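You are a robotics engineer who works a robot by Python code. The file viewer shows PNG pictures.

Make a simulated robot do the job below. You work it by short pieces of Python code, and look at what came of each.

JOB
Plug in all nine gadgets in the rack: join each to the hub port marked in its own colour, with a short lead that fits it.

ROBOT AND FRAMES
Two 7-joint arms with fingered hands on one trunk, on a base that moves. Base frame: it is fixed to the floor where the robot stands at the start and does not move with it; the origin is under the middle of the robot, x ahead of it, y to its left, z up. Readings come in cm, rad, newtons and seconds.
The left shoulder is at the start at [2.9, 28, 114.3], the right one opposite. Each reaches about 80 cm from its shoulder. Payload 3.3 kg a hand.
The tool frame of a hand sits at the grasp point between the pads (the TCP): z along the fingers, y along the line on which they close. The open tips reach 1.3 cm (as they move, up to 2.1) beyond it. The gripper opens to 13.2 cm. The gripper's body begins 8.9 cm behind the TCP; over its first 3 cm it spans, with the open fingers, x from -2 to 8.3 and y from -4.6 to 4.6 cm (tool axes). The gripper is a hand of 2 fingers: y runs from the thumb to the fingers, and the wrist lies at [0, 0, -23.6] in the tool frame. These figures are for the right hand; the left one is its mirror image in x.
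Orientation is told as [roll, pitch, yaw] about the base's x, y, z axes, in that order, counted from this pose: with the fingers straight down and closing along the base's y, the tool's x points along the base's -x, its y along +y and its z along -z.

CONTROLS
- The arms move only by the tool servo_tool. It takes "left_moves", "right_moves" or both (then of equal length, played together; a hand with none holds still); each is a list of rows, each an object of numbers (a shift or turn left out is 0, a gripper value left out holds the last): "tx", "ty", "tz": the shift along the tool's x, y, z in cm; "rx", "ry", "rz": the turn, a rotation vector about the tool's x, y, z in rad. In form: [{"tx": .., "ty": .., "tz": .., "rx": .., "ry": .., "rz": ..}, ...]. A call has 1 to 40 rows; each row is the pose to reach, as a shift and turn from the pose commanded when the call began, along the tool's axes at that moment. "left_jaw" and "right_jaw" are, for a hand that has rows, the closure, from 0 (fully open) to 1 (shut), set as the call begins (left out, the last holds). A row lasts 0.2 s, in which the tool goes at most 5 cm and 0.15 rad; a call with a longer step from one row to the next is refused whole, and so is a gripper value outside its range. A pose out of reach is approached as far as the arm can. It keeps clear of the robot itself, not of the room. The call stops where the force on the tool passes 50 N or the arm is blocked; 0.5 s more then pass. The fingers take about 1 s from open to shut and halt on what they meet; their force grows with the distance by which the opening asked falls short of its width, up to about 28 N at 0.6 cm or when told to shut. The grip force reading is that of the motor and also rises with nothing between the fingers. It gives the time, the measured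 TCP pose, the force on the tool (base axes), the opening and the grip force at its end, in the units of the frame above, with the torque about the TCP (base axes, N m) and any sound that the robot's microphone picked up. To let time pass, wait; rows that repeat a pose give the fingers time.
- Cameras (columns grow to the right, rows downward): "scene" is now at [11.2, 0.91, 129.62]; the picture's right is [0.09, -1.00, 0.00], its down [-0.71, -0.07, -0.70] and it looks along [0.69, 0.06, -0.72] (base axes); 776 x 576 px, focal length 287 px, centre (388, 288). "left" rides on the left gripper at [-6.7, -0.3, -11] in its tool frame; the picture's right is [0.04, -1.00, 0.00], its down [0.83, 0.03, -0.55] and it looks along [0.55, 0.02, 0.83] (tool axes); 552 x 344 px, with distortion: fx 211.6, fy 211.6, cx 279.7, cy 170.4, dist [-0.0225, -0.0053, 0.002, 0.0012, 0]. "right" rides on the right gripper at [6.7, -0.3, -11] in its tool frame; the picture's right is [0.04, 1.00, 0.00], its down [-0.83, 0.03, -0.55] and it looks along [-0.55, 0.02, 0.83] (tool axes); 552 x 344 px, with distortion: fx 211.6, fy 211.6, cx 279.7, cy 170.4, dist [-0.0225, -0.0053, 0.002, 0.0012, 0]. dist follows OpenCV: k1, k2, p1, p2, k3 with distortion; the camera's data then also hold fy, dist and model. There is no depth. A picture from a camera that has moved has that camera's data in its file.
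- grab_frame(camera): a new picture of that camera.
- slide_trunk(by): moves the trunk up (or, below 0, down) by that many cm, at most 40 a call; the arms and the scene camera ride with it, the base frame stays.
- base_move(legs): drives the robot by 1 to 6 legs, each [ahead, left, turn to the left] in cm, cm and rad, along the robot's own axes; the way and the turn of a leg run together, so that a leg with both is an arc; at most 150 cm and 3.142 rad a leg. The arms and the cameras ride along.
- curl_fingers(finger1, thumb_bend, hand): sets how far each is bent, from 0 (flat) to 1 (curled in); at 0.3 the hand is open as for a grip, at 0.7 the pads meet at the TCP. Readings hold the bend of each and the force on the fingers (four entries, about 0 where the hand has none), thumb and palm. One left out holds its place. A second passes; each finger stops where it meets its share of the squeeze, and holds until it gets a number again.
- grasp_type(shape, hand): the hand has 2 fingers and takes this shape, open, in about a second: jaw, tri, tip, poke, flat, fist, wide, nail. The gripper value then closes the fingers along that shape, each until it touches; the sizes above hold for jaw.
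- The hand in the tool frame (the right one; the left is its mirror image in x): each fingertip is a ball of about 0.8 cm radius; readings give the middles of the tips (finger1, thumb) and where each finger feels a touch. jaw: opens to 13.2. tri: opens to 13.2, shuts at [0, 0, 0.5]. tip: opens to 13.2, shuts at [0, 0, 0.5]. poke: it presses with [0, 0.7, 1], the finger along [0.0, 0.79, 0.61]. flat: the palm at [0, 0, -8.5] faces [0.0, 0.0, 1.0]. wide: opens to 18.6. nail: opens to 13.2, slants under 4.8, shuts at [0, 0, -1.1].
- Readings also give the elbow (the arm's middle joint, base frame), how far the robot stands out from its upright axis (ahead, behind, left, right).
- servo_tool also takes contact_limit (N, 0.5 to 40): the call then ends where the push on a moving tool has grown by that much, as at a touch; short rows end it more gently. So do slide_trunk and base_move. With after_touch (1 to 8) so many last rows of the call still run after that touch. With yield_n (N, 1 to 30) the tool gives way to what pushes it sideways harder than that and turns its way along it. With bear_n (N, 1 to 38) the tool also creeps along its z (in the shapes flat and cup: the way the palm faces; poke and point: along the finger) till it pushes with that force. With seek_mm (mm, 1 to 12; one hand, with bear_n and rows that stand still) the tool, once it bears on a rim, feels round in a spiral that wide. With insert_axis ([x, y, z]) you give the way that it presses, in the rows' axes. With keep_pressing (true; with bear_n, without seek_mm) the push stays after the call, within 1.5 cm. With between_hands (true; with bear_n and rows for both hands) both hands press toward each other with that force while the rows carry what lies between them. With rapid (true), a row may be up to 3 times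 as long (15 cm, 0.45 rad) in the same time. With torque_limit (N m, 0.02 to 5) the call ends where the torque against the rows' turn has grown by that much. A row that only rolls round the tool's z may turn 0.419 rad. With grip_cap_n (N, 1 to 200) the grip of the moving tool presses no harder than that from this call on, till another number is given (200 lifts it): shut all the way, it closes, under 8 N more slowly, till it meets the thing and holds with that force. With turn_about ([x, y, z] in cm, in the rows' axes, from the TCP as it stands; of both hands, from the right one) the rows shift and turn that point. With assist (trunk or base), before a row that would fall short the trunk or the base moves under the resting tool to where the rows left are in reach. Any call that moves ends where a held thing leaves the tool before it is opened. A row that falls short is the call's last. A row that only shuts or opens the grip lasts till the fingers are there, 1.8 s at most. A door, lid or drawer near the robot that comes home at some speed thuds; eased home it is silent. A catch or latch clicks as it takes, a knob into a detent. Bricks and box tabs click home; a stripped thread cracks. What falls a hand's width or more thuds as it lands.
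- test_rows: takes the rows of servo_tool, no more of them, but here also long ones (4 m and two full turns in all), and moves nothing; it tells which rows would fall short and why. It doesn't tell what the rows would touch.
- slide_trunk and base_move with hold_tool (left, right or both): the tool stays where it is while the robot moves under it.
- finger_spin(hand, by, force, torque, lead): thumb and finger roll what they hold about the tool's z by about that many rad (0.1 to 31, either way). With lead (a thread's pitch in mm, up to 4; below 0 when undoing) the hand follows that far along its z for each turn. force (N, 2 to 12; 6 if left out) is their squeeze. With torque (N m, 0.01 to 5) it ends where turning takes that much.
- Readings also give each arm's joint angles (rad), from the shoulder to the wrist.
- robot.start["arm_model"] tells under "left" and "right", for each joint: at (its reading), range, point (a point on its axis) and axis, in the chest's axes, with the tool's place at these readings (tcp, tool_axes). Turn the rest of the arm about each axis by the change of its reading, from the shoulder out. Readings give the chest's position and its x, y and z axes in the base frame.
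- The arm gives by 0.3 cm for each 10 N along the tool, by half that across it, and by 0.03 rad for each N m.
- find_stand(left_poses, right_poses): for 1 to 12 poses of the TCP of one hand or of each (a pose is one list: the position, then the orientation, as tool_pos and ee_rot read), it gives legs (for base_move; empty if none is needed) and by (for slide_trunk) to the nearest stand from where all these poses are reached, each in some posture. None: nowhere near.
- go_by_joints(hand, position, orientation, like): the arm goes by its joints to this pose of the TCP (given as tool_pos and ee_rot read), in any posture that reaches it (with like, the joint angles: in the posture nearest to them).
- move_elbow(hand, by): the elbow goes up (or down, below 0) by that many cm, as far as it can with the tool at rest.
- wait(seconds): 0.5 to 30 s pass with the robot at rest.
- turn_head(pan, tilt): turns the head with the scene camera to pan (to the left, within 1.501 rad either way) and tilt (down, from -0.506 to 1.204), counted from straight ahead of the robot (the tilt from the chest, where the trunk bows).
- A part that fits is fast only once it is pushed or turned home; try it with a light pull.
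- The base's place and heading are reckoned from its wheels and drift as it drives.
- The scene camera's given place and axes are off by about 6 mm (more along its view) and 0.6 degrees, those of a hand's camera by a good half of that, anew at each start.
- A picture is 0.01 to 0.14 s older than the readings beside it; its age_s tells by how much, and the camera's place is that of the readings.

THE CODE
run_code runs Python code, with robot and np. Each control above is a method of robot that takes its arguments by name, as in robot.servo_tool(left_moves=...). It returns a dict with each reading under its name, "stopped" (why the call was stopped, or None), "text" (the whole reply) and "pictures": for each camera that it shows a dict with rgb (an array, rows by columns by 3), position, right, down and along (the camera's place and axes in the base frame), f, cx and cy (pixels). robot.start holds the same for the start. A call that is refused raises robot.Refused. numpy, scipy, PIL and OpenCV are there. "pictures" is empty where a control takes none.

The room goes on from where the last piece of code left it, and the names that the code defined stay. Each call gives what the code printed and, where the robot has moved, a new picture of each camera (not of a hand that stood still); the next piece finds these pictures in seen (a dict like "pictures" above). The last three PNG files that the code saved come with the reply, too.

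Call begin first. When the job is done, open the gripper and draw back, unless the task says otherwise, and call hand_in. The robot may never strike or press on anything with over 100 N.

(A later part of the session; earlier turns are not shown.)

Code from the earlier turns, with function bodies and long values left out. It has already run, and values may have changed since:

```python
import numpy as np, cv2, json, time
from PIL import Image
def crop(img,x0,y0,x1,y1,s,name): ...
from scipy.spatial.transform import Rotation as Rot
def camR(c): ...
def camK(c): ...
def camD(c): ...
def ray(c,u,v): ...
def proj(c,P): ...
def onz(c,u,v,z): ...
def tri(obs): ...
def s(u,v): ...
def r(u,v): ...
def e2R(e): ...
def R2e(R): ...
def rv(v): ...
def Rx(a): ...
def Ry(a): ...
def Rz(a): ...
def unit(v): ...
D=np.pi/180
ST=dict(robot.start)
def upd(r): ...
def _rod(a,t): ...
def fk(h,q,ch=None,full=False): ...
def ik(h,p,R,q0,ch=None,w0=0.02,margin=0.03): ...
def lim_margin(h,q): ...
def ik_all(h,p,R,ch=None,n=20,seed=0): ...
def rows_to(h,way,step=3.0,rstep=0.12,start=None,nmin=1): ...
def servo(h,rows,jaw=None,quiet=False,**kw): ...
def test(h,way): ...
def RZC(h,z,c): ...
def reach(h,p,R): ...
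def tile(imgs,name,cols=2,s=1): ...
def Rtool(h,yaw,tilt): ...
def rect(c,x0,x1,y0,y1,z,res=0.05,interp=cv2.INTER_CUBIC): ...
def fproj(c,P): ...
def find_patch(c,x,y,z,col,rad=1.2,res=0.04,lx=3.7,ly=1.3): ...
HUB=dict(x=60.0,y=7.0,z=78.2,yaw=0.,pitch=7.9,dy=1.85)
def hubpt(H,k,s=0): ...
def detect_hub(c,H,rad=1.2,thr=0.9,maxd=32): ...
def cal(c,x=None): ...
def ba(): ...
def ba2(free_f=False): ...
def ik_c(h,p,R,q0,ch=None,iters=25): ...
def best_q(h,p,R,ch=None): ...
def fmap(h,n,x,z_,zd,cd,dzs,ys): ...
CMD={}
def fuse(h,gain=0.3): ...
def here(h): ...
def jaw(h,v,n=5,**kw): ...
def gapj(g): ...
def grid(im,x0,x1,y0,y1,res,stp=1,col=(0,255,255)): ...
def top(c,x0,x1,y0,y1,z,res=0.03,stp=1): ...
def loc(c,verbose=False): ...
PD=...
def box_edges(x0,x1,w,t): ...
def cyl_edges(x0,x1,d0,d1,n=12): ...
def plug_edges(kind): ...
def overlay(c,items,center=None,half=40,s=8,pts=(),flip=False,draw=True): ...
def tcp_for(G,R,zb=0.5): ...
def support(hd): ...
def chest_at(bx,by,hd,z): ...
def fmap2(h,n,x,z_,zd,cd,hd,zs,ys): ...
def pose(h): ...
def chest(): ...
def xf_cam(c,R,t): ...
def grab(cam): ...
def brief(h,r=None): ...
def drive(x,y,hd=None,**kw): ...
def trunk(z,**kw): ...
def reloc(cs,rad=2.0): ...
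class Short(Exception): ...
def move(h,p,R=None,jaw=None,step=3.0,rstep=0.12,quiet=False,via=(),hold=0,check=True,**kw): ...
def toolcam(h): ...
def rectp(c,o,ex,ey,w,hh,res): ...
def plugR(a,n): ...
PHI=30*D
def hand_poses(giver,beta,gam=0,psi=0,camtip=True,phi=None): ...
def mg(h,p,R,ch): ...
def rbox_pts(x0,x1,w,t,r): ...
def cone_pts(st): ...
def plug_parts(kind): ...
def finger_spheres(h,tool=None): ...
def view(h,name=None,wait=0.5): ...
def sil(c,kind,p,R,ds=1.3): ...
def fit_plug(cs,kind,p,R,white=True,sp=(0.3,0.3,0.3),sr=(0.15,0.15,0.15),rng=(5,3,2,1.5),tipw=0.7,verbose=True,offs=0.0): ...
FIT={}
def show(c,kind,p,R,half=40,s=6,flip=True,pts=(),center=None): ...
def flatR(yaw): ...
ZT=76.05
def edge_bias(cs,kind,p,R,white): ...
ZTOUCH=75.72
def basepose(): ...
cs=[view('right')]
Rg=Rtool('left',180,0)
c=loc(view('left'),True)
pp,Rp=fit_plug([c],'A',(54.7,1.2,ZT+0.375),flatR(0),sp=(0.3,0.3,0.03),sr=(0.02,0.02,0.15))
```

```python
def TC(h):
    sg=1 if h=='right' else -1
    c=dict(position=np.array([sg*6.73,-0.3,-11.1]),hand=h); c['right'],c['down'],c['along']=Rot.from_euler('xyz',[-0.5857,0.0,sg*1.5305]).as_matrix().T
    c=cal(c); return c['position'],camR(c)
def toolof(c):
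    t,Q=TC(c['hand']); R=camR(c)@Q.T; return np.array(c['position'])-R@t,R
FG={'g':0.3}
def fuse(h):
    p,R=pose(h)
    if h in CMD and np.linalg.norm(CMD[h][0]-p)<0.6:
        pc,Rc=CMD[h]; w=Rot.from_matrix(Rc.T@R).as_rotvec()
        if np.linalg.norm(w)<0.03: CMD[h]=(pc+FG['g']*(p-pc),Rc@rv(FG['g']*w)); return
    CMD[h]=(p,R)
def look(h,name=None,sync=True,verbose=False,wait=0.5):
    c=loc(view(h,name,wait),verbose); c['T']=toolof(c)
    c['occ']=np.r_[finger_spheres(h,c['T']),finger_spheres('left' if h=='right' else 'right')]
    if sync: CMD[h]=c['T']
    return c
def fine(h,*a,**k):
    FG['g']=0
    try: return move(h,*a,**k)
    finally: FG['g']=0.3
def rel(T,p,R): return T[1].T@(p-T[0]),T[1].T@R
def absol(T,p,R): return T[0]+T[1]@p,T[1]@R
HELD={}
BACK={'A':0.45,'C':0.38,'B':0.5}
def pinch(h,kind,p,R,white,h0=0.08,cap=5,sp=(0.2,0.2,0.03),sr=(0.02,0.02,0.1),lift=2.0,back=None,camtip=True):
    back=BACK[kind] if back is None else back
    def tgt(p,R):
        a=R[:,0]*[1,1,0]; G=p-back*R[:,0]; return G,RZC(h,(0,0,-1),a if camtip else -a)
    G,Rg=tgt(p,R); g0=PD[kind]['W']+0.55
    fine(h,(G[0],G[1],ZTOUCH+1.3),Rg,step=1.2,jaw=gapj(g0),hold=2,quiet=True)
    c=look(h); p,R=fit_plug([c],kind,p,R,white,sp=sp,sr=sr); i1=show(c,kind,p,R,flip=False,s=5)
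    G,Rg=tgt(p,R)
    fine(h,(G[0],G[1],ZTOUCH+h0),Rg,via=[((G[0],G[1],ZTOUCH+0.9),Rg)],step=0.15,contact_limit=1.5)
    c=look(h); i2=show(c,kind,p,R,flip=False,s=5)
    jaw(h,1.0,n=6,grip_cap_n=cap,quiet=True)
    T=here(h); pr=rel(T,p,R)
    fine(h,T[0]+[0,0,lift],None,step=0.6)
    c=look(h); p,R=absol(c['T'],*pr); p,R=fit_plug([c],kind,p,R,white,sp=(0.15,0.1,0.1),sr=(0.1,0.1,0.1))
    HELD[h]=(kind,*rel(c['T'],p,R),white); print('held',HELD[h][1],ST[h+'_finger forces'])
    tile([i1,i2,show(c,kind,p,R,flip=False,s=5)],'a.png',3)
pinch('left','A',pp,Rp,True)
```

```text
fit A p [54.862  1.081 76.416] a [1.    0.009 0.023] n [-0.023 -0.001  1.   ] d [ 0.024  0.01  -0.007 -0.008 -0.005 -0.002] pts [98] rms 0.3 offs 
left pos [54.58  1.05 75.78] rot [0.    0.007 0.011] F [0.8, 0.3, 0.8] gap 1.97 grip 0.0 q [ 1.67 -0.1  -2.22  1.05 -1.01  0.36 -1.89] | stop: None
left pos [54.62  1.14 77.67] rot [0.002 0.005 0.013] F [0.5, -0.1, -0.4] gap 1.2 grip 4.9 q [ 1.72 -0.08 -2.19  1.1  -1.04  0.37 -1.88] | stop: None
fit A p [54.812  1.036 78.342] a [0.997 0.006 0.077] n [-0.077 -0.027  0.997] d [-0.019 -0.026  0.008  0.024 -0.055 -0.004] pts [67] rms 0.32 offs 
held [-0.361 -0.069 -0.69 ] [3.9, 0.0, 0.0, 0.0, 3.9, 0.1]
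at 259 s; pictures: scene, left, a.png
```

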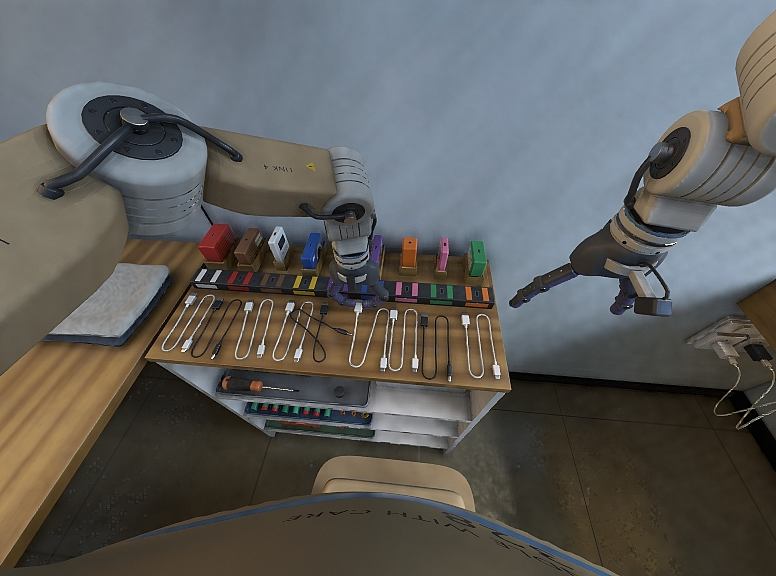

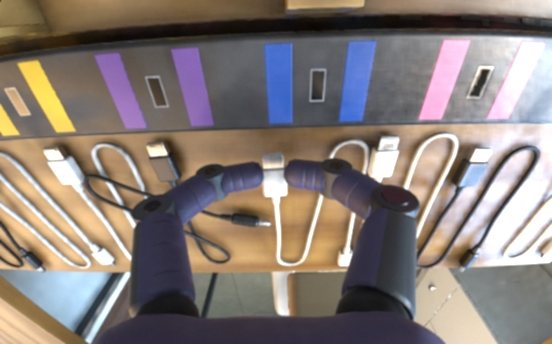

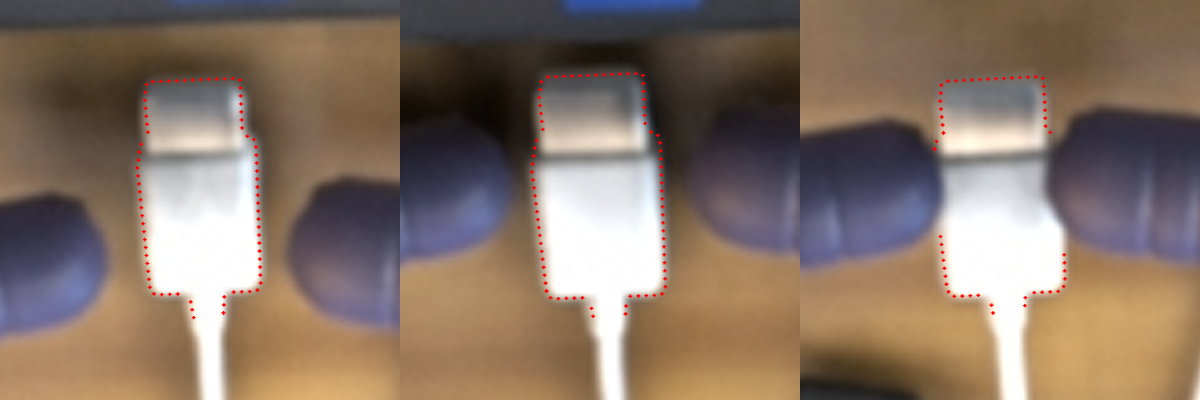

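```python
def tool_for(h,p,R):
    _,pr,Rr,_=HELD[h]; Rt=R@Rr.T; return np.array(p,float)-Rt@pr,Rt
def plug_now(h,T=None): return absol(T or here(h),HELD[h][1],HELD[h][2])
Rp,Rg,Rr=hand_poses('left',40)
PH=np.array([51,1.0,88])
T=here('left')
move('left',*tool_for('left',PH,Rp),via=[((53,1.2,82),T[1]),((51.5,1.2,86),Rz(60*D)@T[1])],step=1.5,rstep=0.1)
drive(9.0,5.7,hold_tool='left'); brief('left')
c=look('left'); pp,Rp2=fit_plug([c],'A',*plug_now('left'),sp=(0.15,0.1,0.1),sr=(0.1,0.1,0.1))
cs_=grab('scene'); uv=fproj(cs_,PH)[0].astype(int)
tile([show(c,'A',pp,Rp2,s=7),cv2.resize(cs_['rgb'][uv[1]-50:uv[1]+90,uv[0]-90:uv[0]+90],None,fx=4,fy=4,interpolation=cv2.INTER_CUBIC)],'a.png',2)
```

```text
left pos [50.92  0.05 87.84] rot [-0.027  0.956  1.568] F [-1.7, 0.0, 0.1] gap 1.19 grip 4.9 q [ 1.37  0.79 -1.57  1.7  -0.64  0.38 -0.58] | stop: None
base [ 9.048  5.554 -0.003] None
left pos [51.1  -0.39 87.83] rot [-0.026  0.958  1.567] F [-0.1, -0.5, 0.2] gap 1.17 grip 4.7 q [ 1.37  0.39 -1.57  1.58 -0.6   0.16 -0.41] | stop: None
fit A p [51.045  0.335 87.997] a [-0.013  0.708 -0.707] n [0.04  0.706 0.707] d [-0.033  0.022 -0.018  0.037 -0.086  0.019] pts [49] rms 0.41 offs
at 270 s; pictures: scene, right, left, a.png
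```

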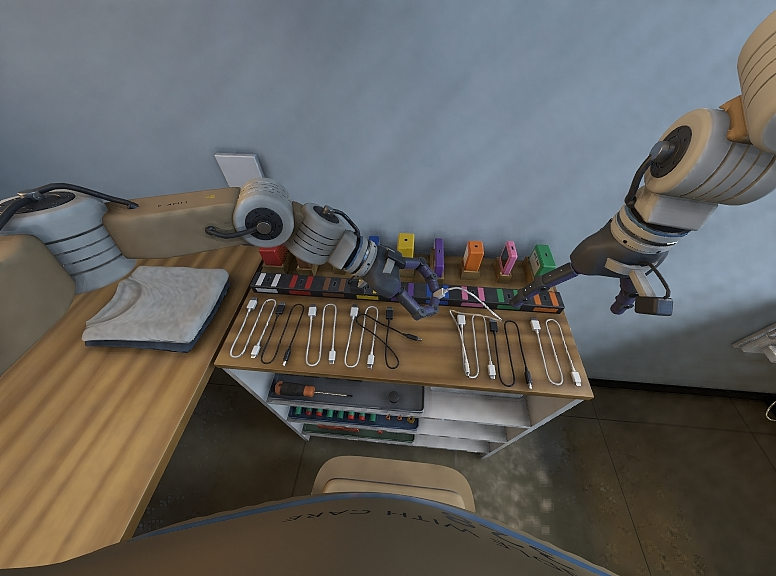

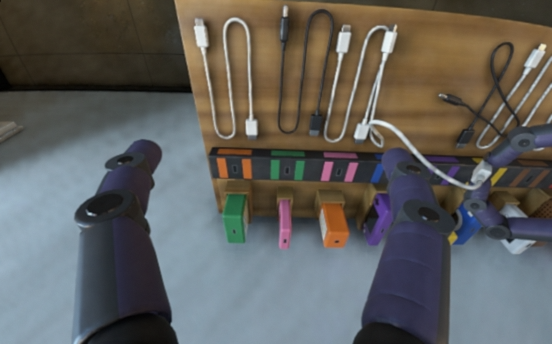

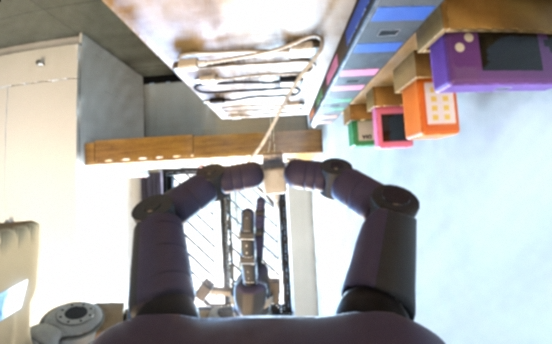

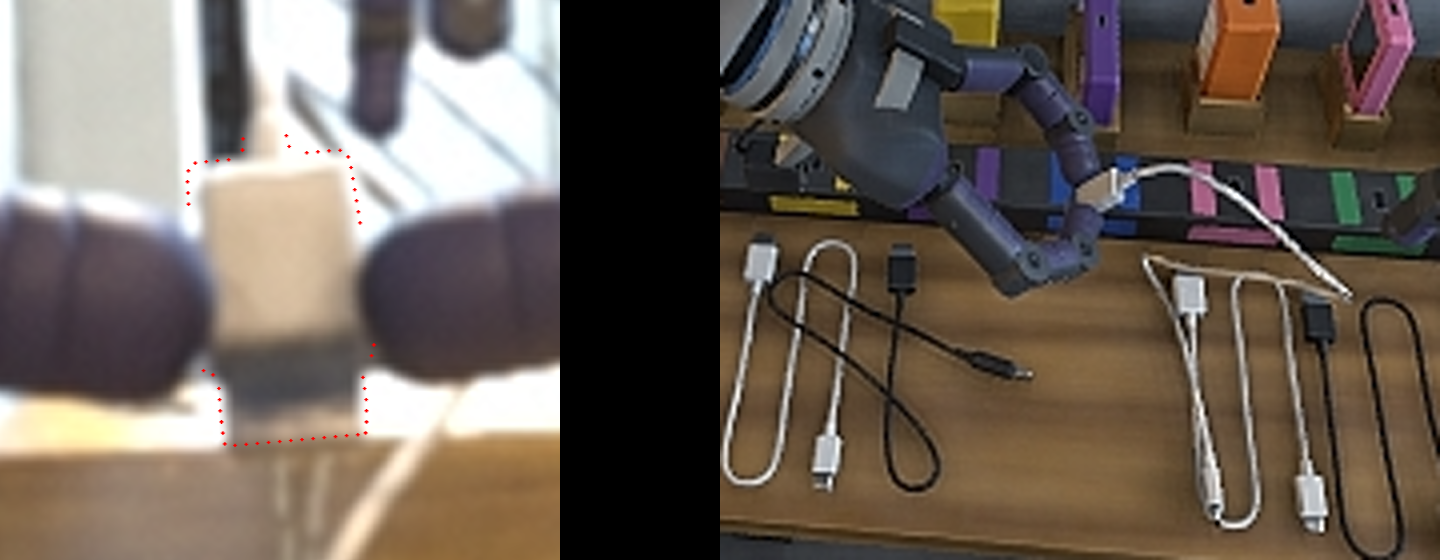

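```python
RBACK={'A':1.5,'C':1.35,'B':1.6}
def recv_pose(h,kind,p,R,phi=None,back=None):
    phi=PHI if phi is None else phi
    a=R[:,0]; s_=R[:,1]*np.sign(R[0,1]) 
    Rr=RZC(h,np.cos(phi)*a+np.sin(phi)*s_,-s_); G=p-(RBACK[kind] if back is None else back)*a
    return G-0.5*Rr[:,2],Rr
pp,Rp2=plug_now('left')
pr,Rr=recv_pose('right','A',pp,Rp2)
move('right',pr-4*Rr[:,2],Rr,via=[(pr-12*Rr[:,2],Rr)],jaw=gapj(2.6),step=2.5)
c=look('right',verbose=True)
p3,R3=fit_plug([c],'A',pp,Rp2,sp=(0.3,0.3,0.3),sr=(0.1,0.1,0.1))
cl=look('left')
tile([show(c,'A',p3,R3,s=7),show(cl,'A',*plug_now('left'),s=7)],'a.png',2)
print(robot.test_rows(right_moves=rows_to('right',[(pr,Rr)],step=1,start=here('right')))['text'])
```

```text
Traceback (most recent call last):
  File "code51", line 10, in <module>
    move('right',pr-4*Rr[:,2],Rr,via=[(pr-12*Rr[:,2],Rr)],jaw=gapj(2.6),step=2.5)
    ~~~~^^^^^^^^^^^^^^^^^^^^^^^^^^^^^^^^^^^^^^^^^^^^^^^^^^^^^^^^^^^^^^^^^^^^^^^^^
  File "code31", line 9, in move
    if not t.startswith('every row'): raise Short(t)
                                      ^^^^^^^^^^^^^^
Short: right hand would fall short: row 7, 8 (row 7: joint 4 at its end (1 is at the shoulder); short by 1.8 cm and 0.122 rad; another posture of the arm reaches the last pose; with assist the robot looks for a place from which the rows are in reach)
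right fingertips at the last pose, as now bent (base frame): [[49.2, 3.0, 96.7], [49.1, -8.3, 87.1]]
at 270 s; pictures: scene
```

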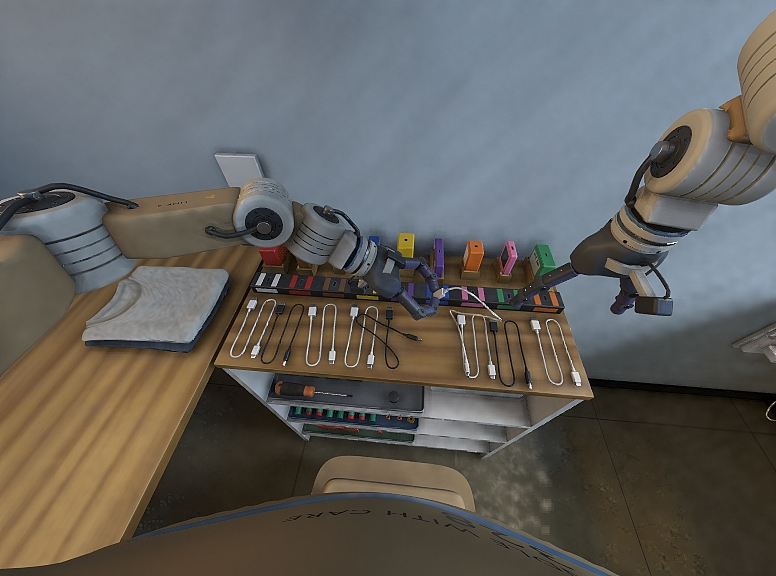

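```python
jaw('right',gapj(2.6),n=6,quiet=True)
move('right',pr-3.5*Rr[:,2],Rr,via=[(pr-7*Rr[:,2]+[1,-1,0],Rr)],step=2.5)
c=look('right',verbose=True)
p3,R3=fit_plug([c],'A',pp,Rp2,sp=(0.3,0.3,0.3),sr=(0.1,0.1,0.1))
cl=look('left')
tile([show(c,'A',p3,R3,s=7),show(cl,'A',*plug_now('left'),s=7)],'a.png',2)
print(robot.test_rows(right_moves=rows_to('right',[(pr,Rr)],step=1,start=here('right')))['text'])
```

```text
right pos [48.92 -2.74 91.71] rot [ 0.771 -0.39  -0.365] F [0.0, -0.5, 0.3] gap 2.54 grip 0.1 q [ 1.64  0.74 -1.72  2.35 -0.75 -0.61  1.55] | stop: None
fit A p [50.575  0.347 88.039] a [ 0.071  0.678 -0.732] n [0.041 0.731 0.681] d [-0.059  0.491  0.016  0.041 -0.049 -0.066] pts [40] rms 0.33 offs 
every row is in reach
right fingertips at the last pose, as now bent (base frame): [[51.3, 1.1, 90.6], [51.2, -2.1, 87.9]]
at 284 s; pictures: scene, right, a.png
```

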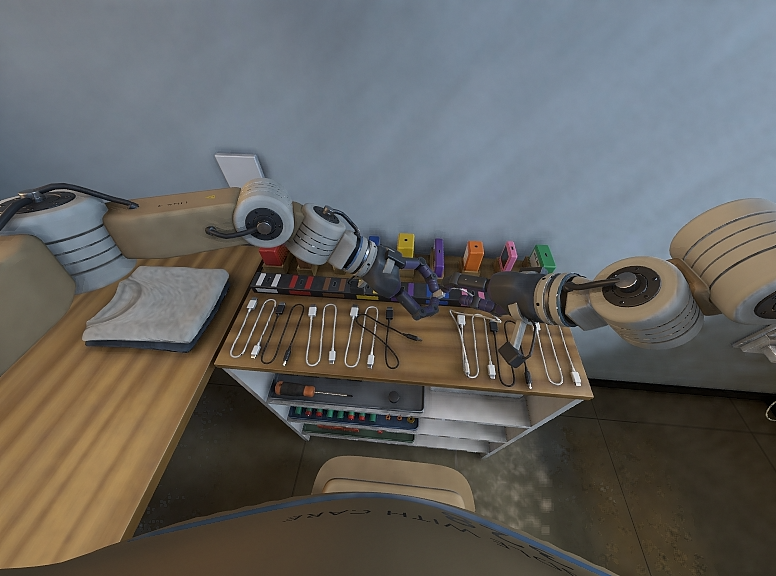

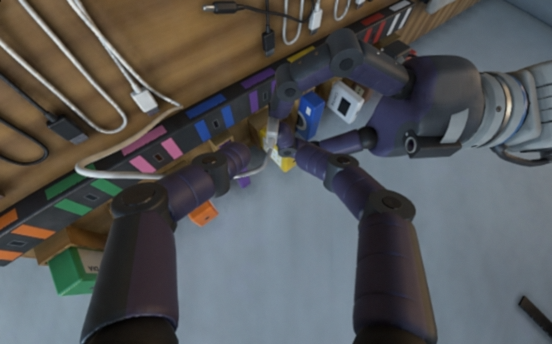

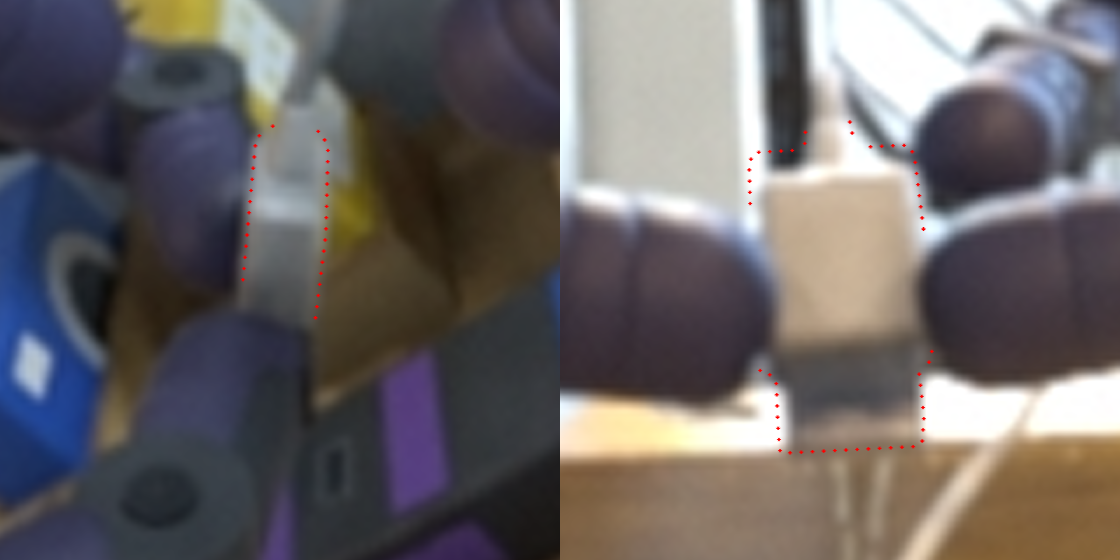

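```python
pp,Rp2=plug_now('left')
pr,Rr=recv_pose('right','A',pp,Rp2)
move('right',pr,Rr,step=0.7,contact_limit=2)
c=look('right'); cl=look('left')
def balls(h,T=None):
    T=T or here(h); return [T[0]+T[1]@np.array([0,t[1],t[2]]) for t in ST[h+'_fingertips']]
def ring(c,P,r=0.83,n=24):
    d=unit(P-c['position']); u=unit(np.cross(d,[0.3,0.2,1])); v=np.cross(d,u)
    return [P+r*(np.cos(t)*u+np.sin(t)*v) for t in np.linspace(0,2*np.pi,n,endpoint=False)]
pp,Rp2=plug_now('left'); G=pp-1.5*Rp2[:,0]
print([Rp2.T@(b-pp) for b in balls('right')])
tile([show(c,'A',pp,Rp2,s=7,pts=[G]+sum([ring(c,b) for b in balls('right')],[])),show(cl,'A',pp,Rp2,s=7,pts=[G]+sum([ring(cl,b) for b in balls('right')],[]))],'a.png',2)
```

```text
right pos [50.95 -0.94 89.7 ] rot [ 0.773 -0.395 -0.354] F [-0.1, -0.2, 0.2] gap 2.54 grip 0.1 q [ 1.55  0.68 -1.74  2.22 -0.64 -0.62  1.4 ] | stop: None
[array([-1.455, -0.188,  2.214]), array([-1.554, -0.159, -1.926])]
at 294 s; pictures: scene, right, a.png
```

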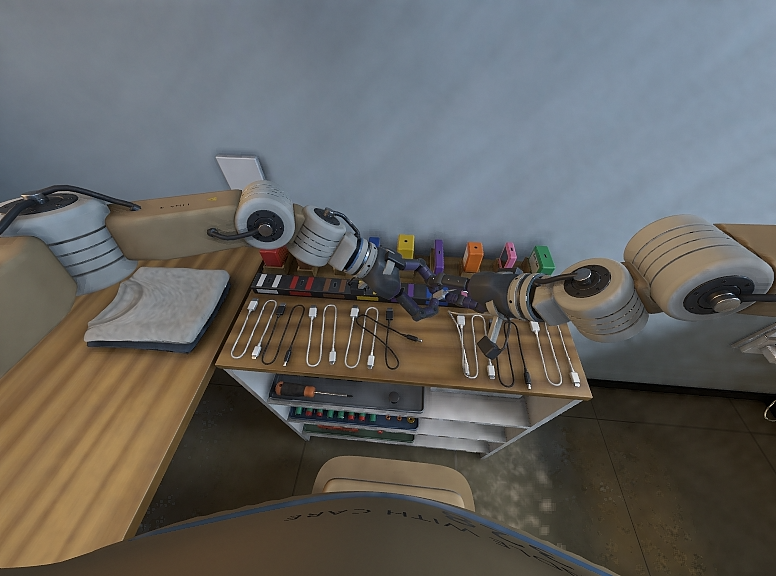

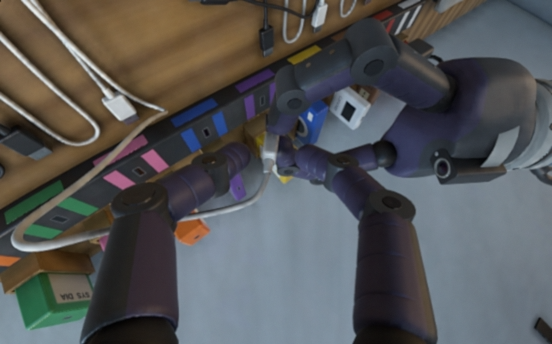

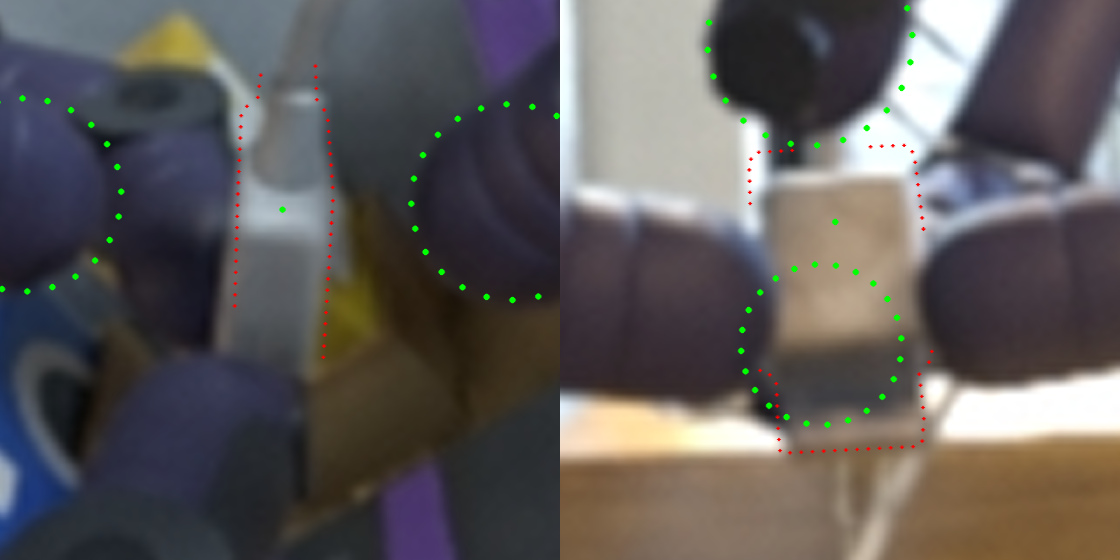

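```python
T=here('right'); fine('right',T[0]+0.15*Rp2[:,1]+0.05*Rp2[:,0],None,step=0.2,quiet=True)
jaw('right',1.0,n=6,grip_cap_n=8); print(ST['right_finger forces'],ST['left_finger forces'],ST['left_wrist_force'])
cl=look('left'); i0=show(cl,'A',pp,Rp2,s=5)
jaw('left',gapj(3.2),n=5)
jaw('right',1.0,n=4,grip_cap_n=20); print(ST['right_finger forces'],ST['right_fingertips'])
TL=here('left'); move('left',TL[0]-2.5*TL[1][:,2]+1.5*Rp2[:,0],None,step=1,contact_limit=3)
c=look('right'); cl=look('left')
p3,R3=fit_plug([c,cl],'A',pp,Rp2,sp=(0.2,0.2,0.2),sr=(0.1,0.1,0.1),offs=0.1)
print(rel(c['T'],p3,R3))
tile([i0,show(c,'A',p3,R3,s=5),show(cl,'A',p3+FIT['offs'][1],R3,s=5)],'a.png',3)
```

```text
right pos [50.76 -0.83 89.63] rot [ 0.774 -0.396 -0.357] F [-0.2, -0.4, -0.2] gap 0.14 grip 7.9 q [ 1.55  0.68 -1.74  2.22 -0.64 -0.63  1.4 ] | stop: None
[8.9, 0.0, 0.0, 0.0, 9.0, 0.0] [3.6, 0.0, 0.0, 0.0, 3.4, 0.0] [0.1, 0.2, -0.6]
left pos [50.98 -0.18 87.86] rot [-0.026  0.958  1.567] F [0.1, 1.7, -0.2] gap 3.13 grip 0.2 q [ 1.37  0.39 -1.58  1.57 -0.59  0.16 -0.42] | stop: None
right pos [50.76 -0.82 89.62] rot [ 0.774 -0.396 -0.357] F [0.0, 0.3, 0.2] gap 0.13 grip 19.9 q [ 1.55  0.68 -1.74  2.22 -0.64 -0.63  1.4 ] | stop: None
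[20.1, 0.0, 0.0, 0.0, 20.2, 0.0] [[-0.05, 0.81, 0.52], [0.07, -0.94, 0.46]]
left pos [51.04  2.94 88.23] rot [-0.026  0.958  1.565] F [0.3, 0.4, 0.4] gap 3.13 grip 0.2 q [ 1.37  0.48 -1.57  1.63 -0.6   0.19 -0.44] | stop: None
fit A p [50.872  0.6   87.992] a [ 0.038  0.647 -0.762] n [0.093 0.757 0.647] d [ 0.135  0.196  0.172  0.091 -0.006 -0.033] pts [63, 47] rms 0.26 offs [ 0.103 -0.047  0.122]
(array([ 0.966, -0.035,  1.788]), array([[ 0.47 ,  0.878, -0.088],
       [ 0.002,  0.098,  0.995],
       [ 0.883, -0.468,  0.044]]))
at 306 s; pictures: scene, right, left, a.png
```

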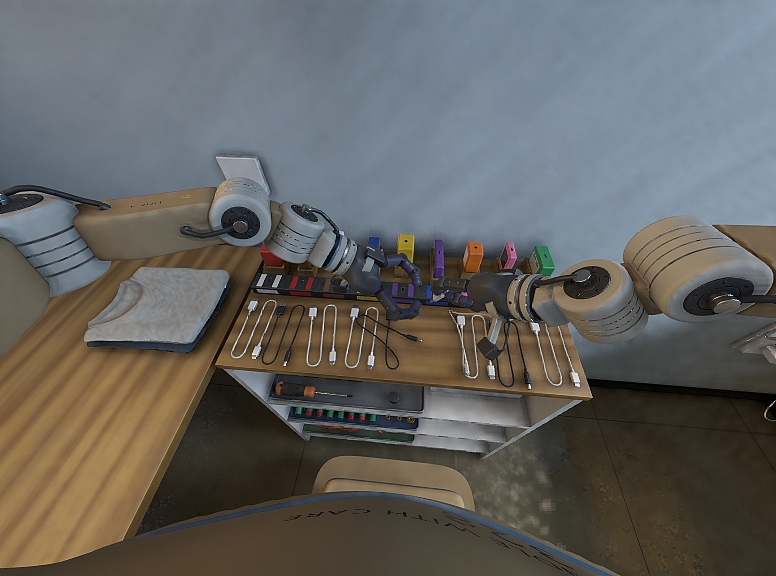

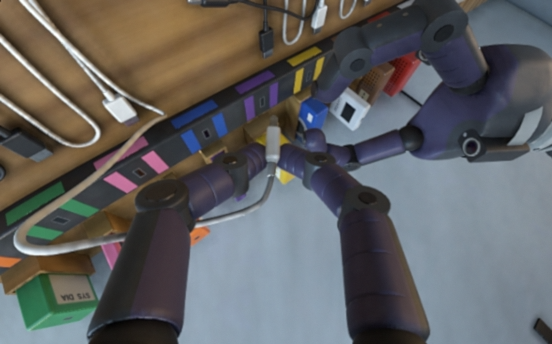

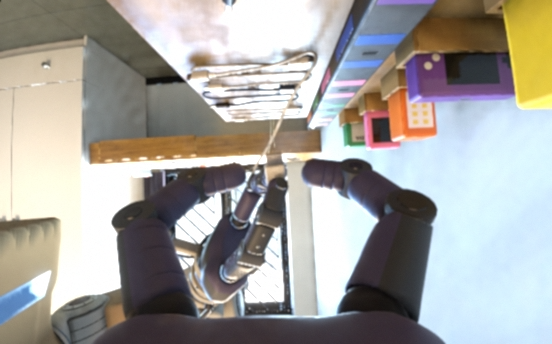

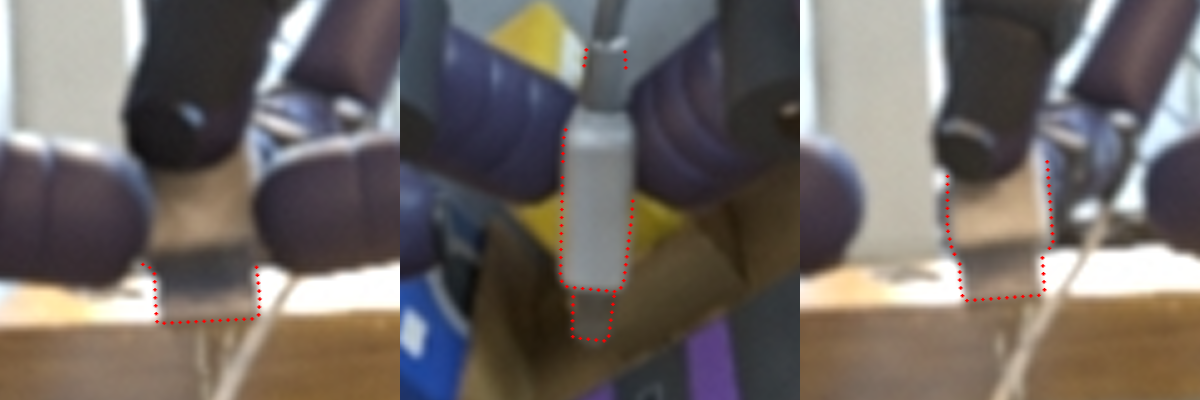

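```python
HELD['right']=('A',*rel(c['T'],p3,R3),True); HELD.pop('left')
move('left',(50,16,92),Rtool('left',-70,35),step=3)
def portR(h,Rcur=None):
    """upright plug orientation with the sign of its faces as now held"""
    Rr=HELD[h][2]; ny=np.sign(Rr[1,2])*(1 if h=='right' else -1)
    return plugR((0,0,-1),(0,ny,0))
port=hubpt(HUB,5); Ri=portR('right'); L=PD['A']['l']
move('right',*tool_for('right',port+[0,0,L+0.7],Ri),via=[tool_for('right',port+[-3,0,7],Ri)],step=1.5,rstep=0.1)
c=look('right',verbose=True); cl=look('left',verbose=True)
p3,R3=fit_plug([c],'A',*plug_now('right'),sp=(0.05,0.05,0.1),sr=(0.05,0.05,0.03))
def slot(P,lx=1.25,ly=0.5): return [P+[a*lx/2,b*ly/2,0] for a in(-1,1) for b in(-1,1)]
print('tip-port',p3+L*R3[:,0]-port)
tile([show(c,'A',p3,R3,s=7,pts=slot(port),center=port+[0,0,1]),show(cl,'A',p3,R3,s=7,pts=slot(port),center=port+[0,0,1])],'a.png',2)
```

```text
left pos [50.04 16.09 92.  ] rot [-0.002  0.61   1.924] F [0.5, 0.0, 1.0] gap 3.15 grip 0.1 q [ 1.63  0.73 -1.54  2.03 -1.   -0.02  0.09] | stop: None
right pos [59.47 -1.41 82.35] rot [-0.007 -0.489  0.1  ] F [-0.3, 0.1, -0.2] gap 0.13 grip 19.4 q [ 1.71  0.04 -1.95  1.48 -1.1  -0.35  1.34] | stop: None
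loc 6 [-0.045  0.065 -0.114 -0.     0.001  0.001]
fit A p [59.381 -1.354 80.235] a [ 0.005 -0.015 -1.   ] n [ 0.022  1.    -0.015] d [ 0.014  0.02  -0.045  0.022  0.011 -0.003] pts [74] rms 0.3 offs 
tip-port [-0.136 -0.095  0.736]
at 312 s; pictures: scene, right, left, a.png
```

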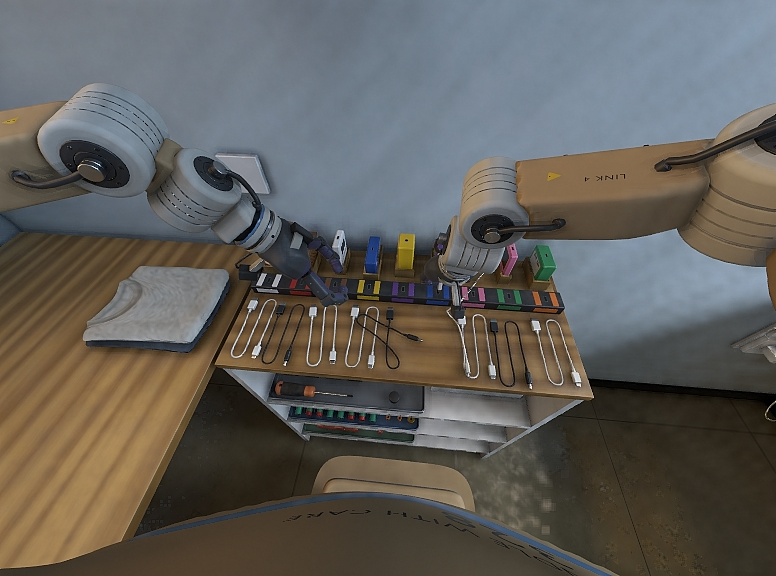

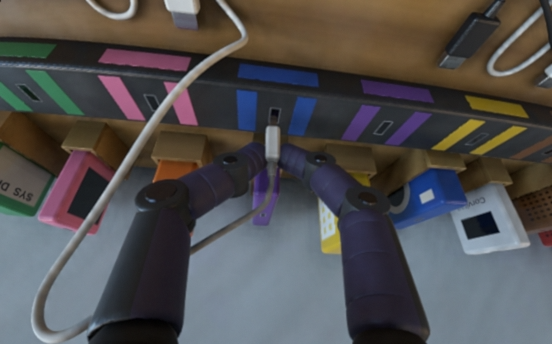

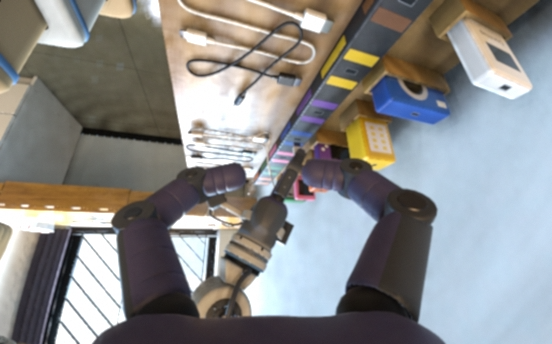

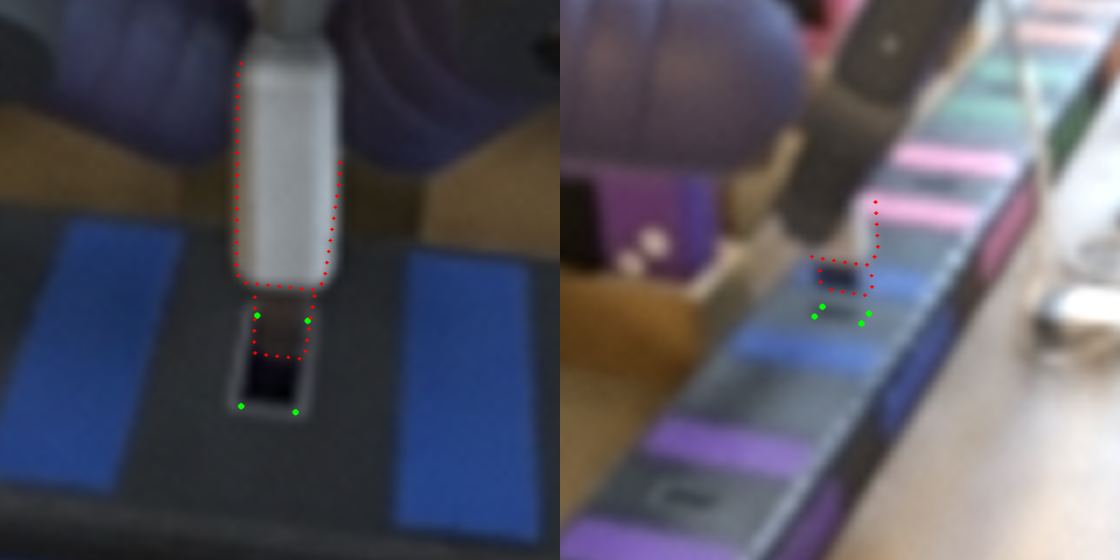

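```python
HELD['right']=('A',*rel(c['T'],p3,R3),True)
fine('right',*tool_for('right',port+[0,0,L+0.3],Ri),step=0.2,rstep=0.02,quiet=True)
r_=fine('right',*tool_for('right',port+[0,0,-0.3],Ri),step=0.1,contact_limit=4)
print([l for l in r_['text'].split('\n') if 'sound' in l or 'click' in l])
c=look('right')
p3,R3=fit_plug([c],'A',*plug_now('right'),sp=(0.05,0.05,0.1),sr=(0.05,0.05,0.03),tipw=0); print('front-port',p3-port, ST['right_wrist_force'])
tile([show(c,'A',p3,R3,s=7,pts=slot(port),center=port+[0,0,1])],'a.png',1)
```

```text
right pos [59.71 -1.26 81.47] rot [ 0.012 -0.488  0.109] F [-0.6, 0.4, 0.7] gap 0.15 grip 20.2 q [ 1.69  0.06 -1.96  1.47 -1.05 -0.36  1.29] | stop: stopped in row 7 (right hand): the force on the tool changed by as much as was asked; the commanded pose now lies on the row's line, as far along as the tool got
[]
fit A p [59.66  -1.283 79.383] a [-0.001  0.001 -1.   ] n [-0.004  1.     0.001] d [-0.005  0.004  0.    -0.006  0.004 -0.002] pts [55] rms 0.28 offs 
front-port [ 0.139 -0.01   0.784] [-0.4, 0.5, 0.3]
at 317 s; pictures: scene, right, a.png
```

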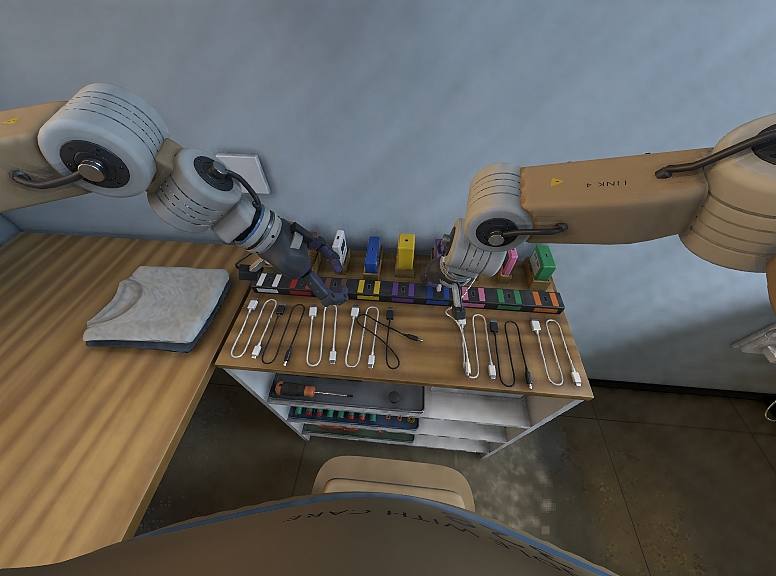

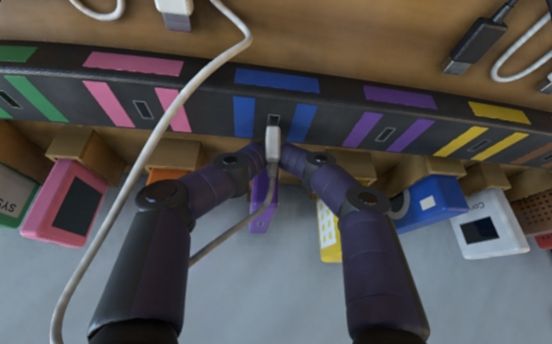

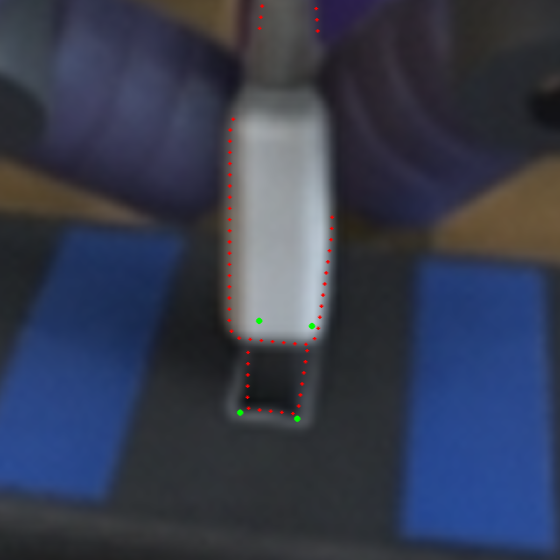

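```python
def extra(r):
    keys=('clock','left_','right_','trunk','robot x','stands','chest','head pan','right joints','left joints')
    return [l for l in r['text'].split('\n') if not l.startswith(keys)]
def seek(h,n=12,mm=3,rows=5):
    R=here(h)[1]; ax=R.T@np.array([0,0,-1.])
    r=servo(h,[{}]*rows,bear_n=n,seek_mm=mm,insert_axis=[float(a) for a in ax]); CMD.pop(h,None); print(extra(r)); return r
T=here('right'); fine('right',T[0]+[-0.1,0,0.1],None,step=0.1,quiet=True)
r_=seek('right')
c=look('right')
p3,R3=fit_plug([c],'A',*plug_now('right'),sp=(0.15,0.05,0.1),sr=(0.05,0.05,0.05),tipw=0); print('front-port',p3-port, ST['right_wrist_force'])
tile([show(c,'A',p3,R3,s=7,pts=slot(port),center=port+[0,0,1])],'a.png',1)
```

```text
right pos [59.84 -1.24 81.12] rot [ 0.015 -0.481  0.107] F [-2.2, -0.5, 8.0] gap 0.32 grip 20.0 q [ 1.66  0.06 -1.93  1.44 -1.06 -0.37  1.25] | stop: None
['the right tool went since the first touch: [0.23, 0.06, -0.27]']
fit A p [59.801 -1.192 79.071] a [-0.025 -0.04  -0.999] n [ 0.036  0.999 -0.041] d [-0.053  0.001 -0.005  0.031  0.044  0.018] pts [53] rms 0.24 offs 
front-port [0.28  0.08  0.472] [-1.5, 0.3, 7.3]
at 335 s; pictures: scene, right, a.png
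```

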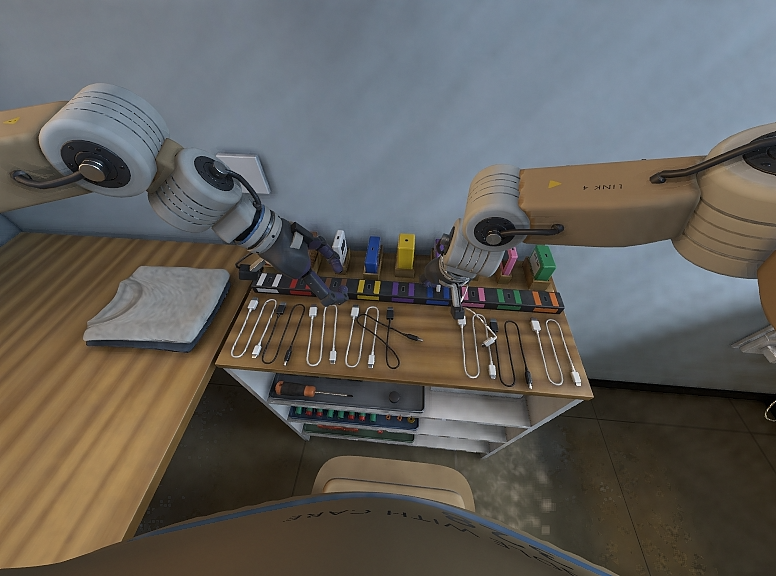

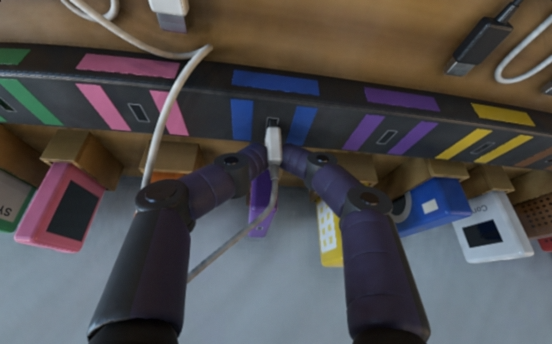

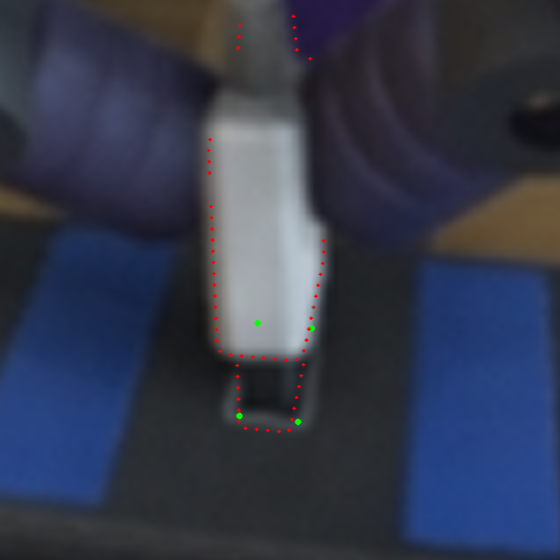

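```python
T=here('right'); fine('right',T[0]+[0,0,1.2],None,step=0.3)
c=look('right'); i0=show(c,'A',*plug_now('right'),s=6,pts=slot(port),center=port+[0,0,1])
Rp,_,_=hand_poses('left',60)
PH=np.array([52,0,89.])
move('right',*tool_for('right',PH,Rp),via=[tool_for('right',port+[-3,0,8],Ri)],step=1.5,rstep=0.1)
def cam_at(h,target,dirv,dist,upv,off=0):
    """tool pose that puts the hand camera dist from target, looking along dirv; upv: the side the fingers' base lies on; off: tilt so the target is toward the picture's top"""
    t,Q=TC(h); al=unit(dirv); dn=np.array(upv,float); dn=unit(dn-al*(al@dn)); C=np.array([np.cross(dn,al),dn,al]).T@Rx(-off*D)
    R=C@Q.T; return np.array(target)-al*dist-R@t,R
pp,Rp2=plug_now('right')
pl_,Rl=cam_at('left',pp,-Rp2[:,0]*0.9-Rp2[:,2]*0.42,15,(0,0,1),0); print(pl_,R2e(Rl),Rl[:,2])
print(best_q('left',pl_,Rl))
Image.fromarray(i0).save('a.png')
```

```text
right pos [59.89 -1.37 82.1 ] rot [ 0.013 -0.481  0.109] F [0.7, -0.4, -0.1] gap 0.25 grip 19.7 q [ 1.68  0.06 -1.91  1.45 -1.09 -0.36  1.26] | stop: None
right pos [51.94 -1.86 89.98] rot [ 1.149 -0.327 -0.383] F [0.3, 0.2, -0.3] gap 0.24 grip 19.3 q [ 1.23  0.93 -1.69  2.09 -0.08 -0.22  0.86] | stop: None
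[51.555  1.331 88.592] [0.083 1.074 1.667] [ 0.002 -0.88  -0.475]
[ 1.309  0.455 -1.541  1.531 -0.522  0.294 -0.451]
at 341 s; pictures: scene, right, a.png
```

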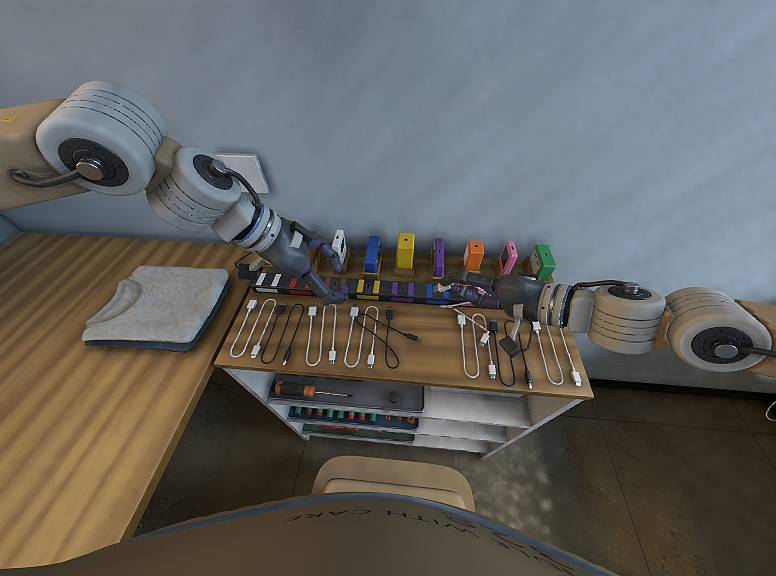

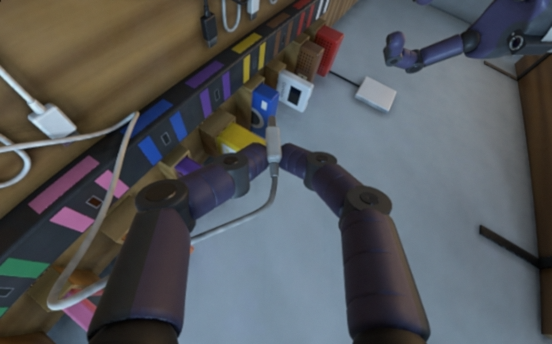

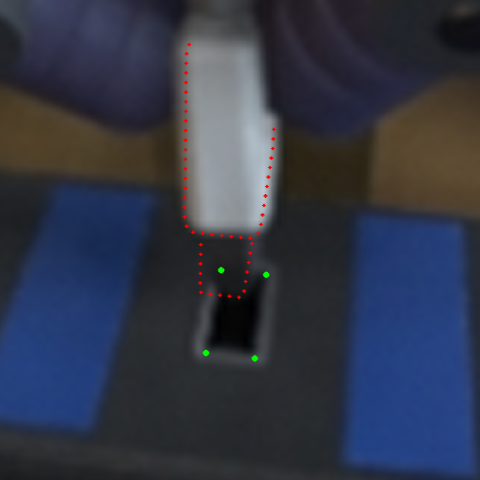

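```python
upd(robot.grasp_type(shape='jaw',hand='left')); jaw('left',gapj(6),n=4,quiet=True)
ims=[];cs=[look('right')]
for k,(dv,dist,off) in enumerate([(-Rp2[:,0]*0.85-Rp2[:,2]*0.52,13.5,12),(-Rp2[:,0]*0.96-Rp2[:,2]*0.28,13.5,12)]):
    pl_,Rl=cam_at('left',pp,dv,dist,(0,0,1),off); print(pl_,Rl[:,2])
    move('left',pl_,Rl,step=2,contact_limit=3)
    cs.append(look('left'))
p3,R3=fit_plug(cs,'A',*plug_now('right'),sp=(0.2,0.2,0.1),sr=(0.15,0.1,0.1),offs=0.15)
print(rel(cs[0]['T'],p3,R3))
tile([show(c,'A',p3+FIT['offs'][i],R3,s=8,half=30) for i,c in enumerate(cs)]+[overlay(c,[('A',p3,R3)],center=p3-0.8*R3[:,0],half=30,s=8,flip=True,draw=False) for c in cs],'a.png',3)
```

```text
[51.556  0.038 91.549] [ 0.002 -0.922 -0.388]
left pos [51.5  -0.09 91.57] rot [0.11  1.172 1.69 ] F [-0.6, 0.3, 0.2] gap 5.98 grip 0.1 q [ 1.28  0.46 -1.49  1.57 -0.48  0.3  -0.44] | stop: None
[51.555  0.711 91.44 ] [ 0.002 -0.991 -0.133]
left pos [51.65  0.75 91.41] rot [0.307 1.427 1.889] F [-0.1, 0.4, 0.4] gap 5.98 grip 0.0 q [ 1.08  0.49 -1.43  1.48 -0.27  0.5  -0.56] | stop: None
fit A p [52.023  0.008 88.908] a [-0.018  0.811 -0.585] n [-0.059  0.583  0.81 ] d [-0.012 -0.029 -0.025 -0.058  0.1    0.02 ] pts [54, 49, 35] rms 0.23 offs [ 0.093  0.04  -0.08  -0.135  0.023  0.014]
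(array([ 0.966, -0.106,  1.79 ]), array([[ 0.491,  0.871, -0.003],
       [-0.107,  0.063,  0.992],
       [ 0.864, -0.487,  0.124]]))
at 355 s; pictures: scene, left, a.png
```

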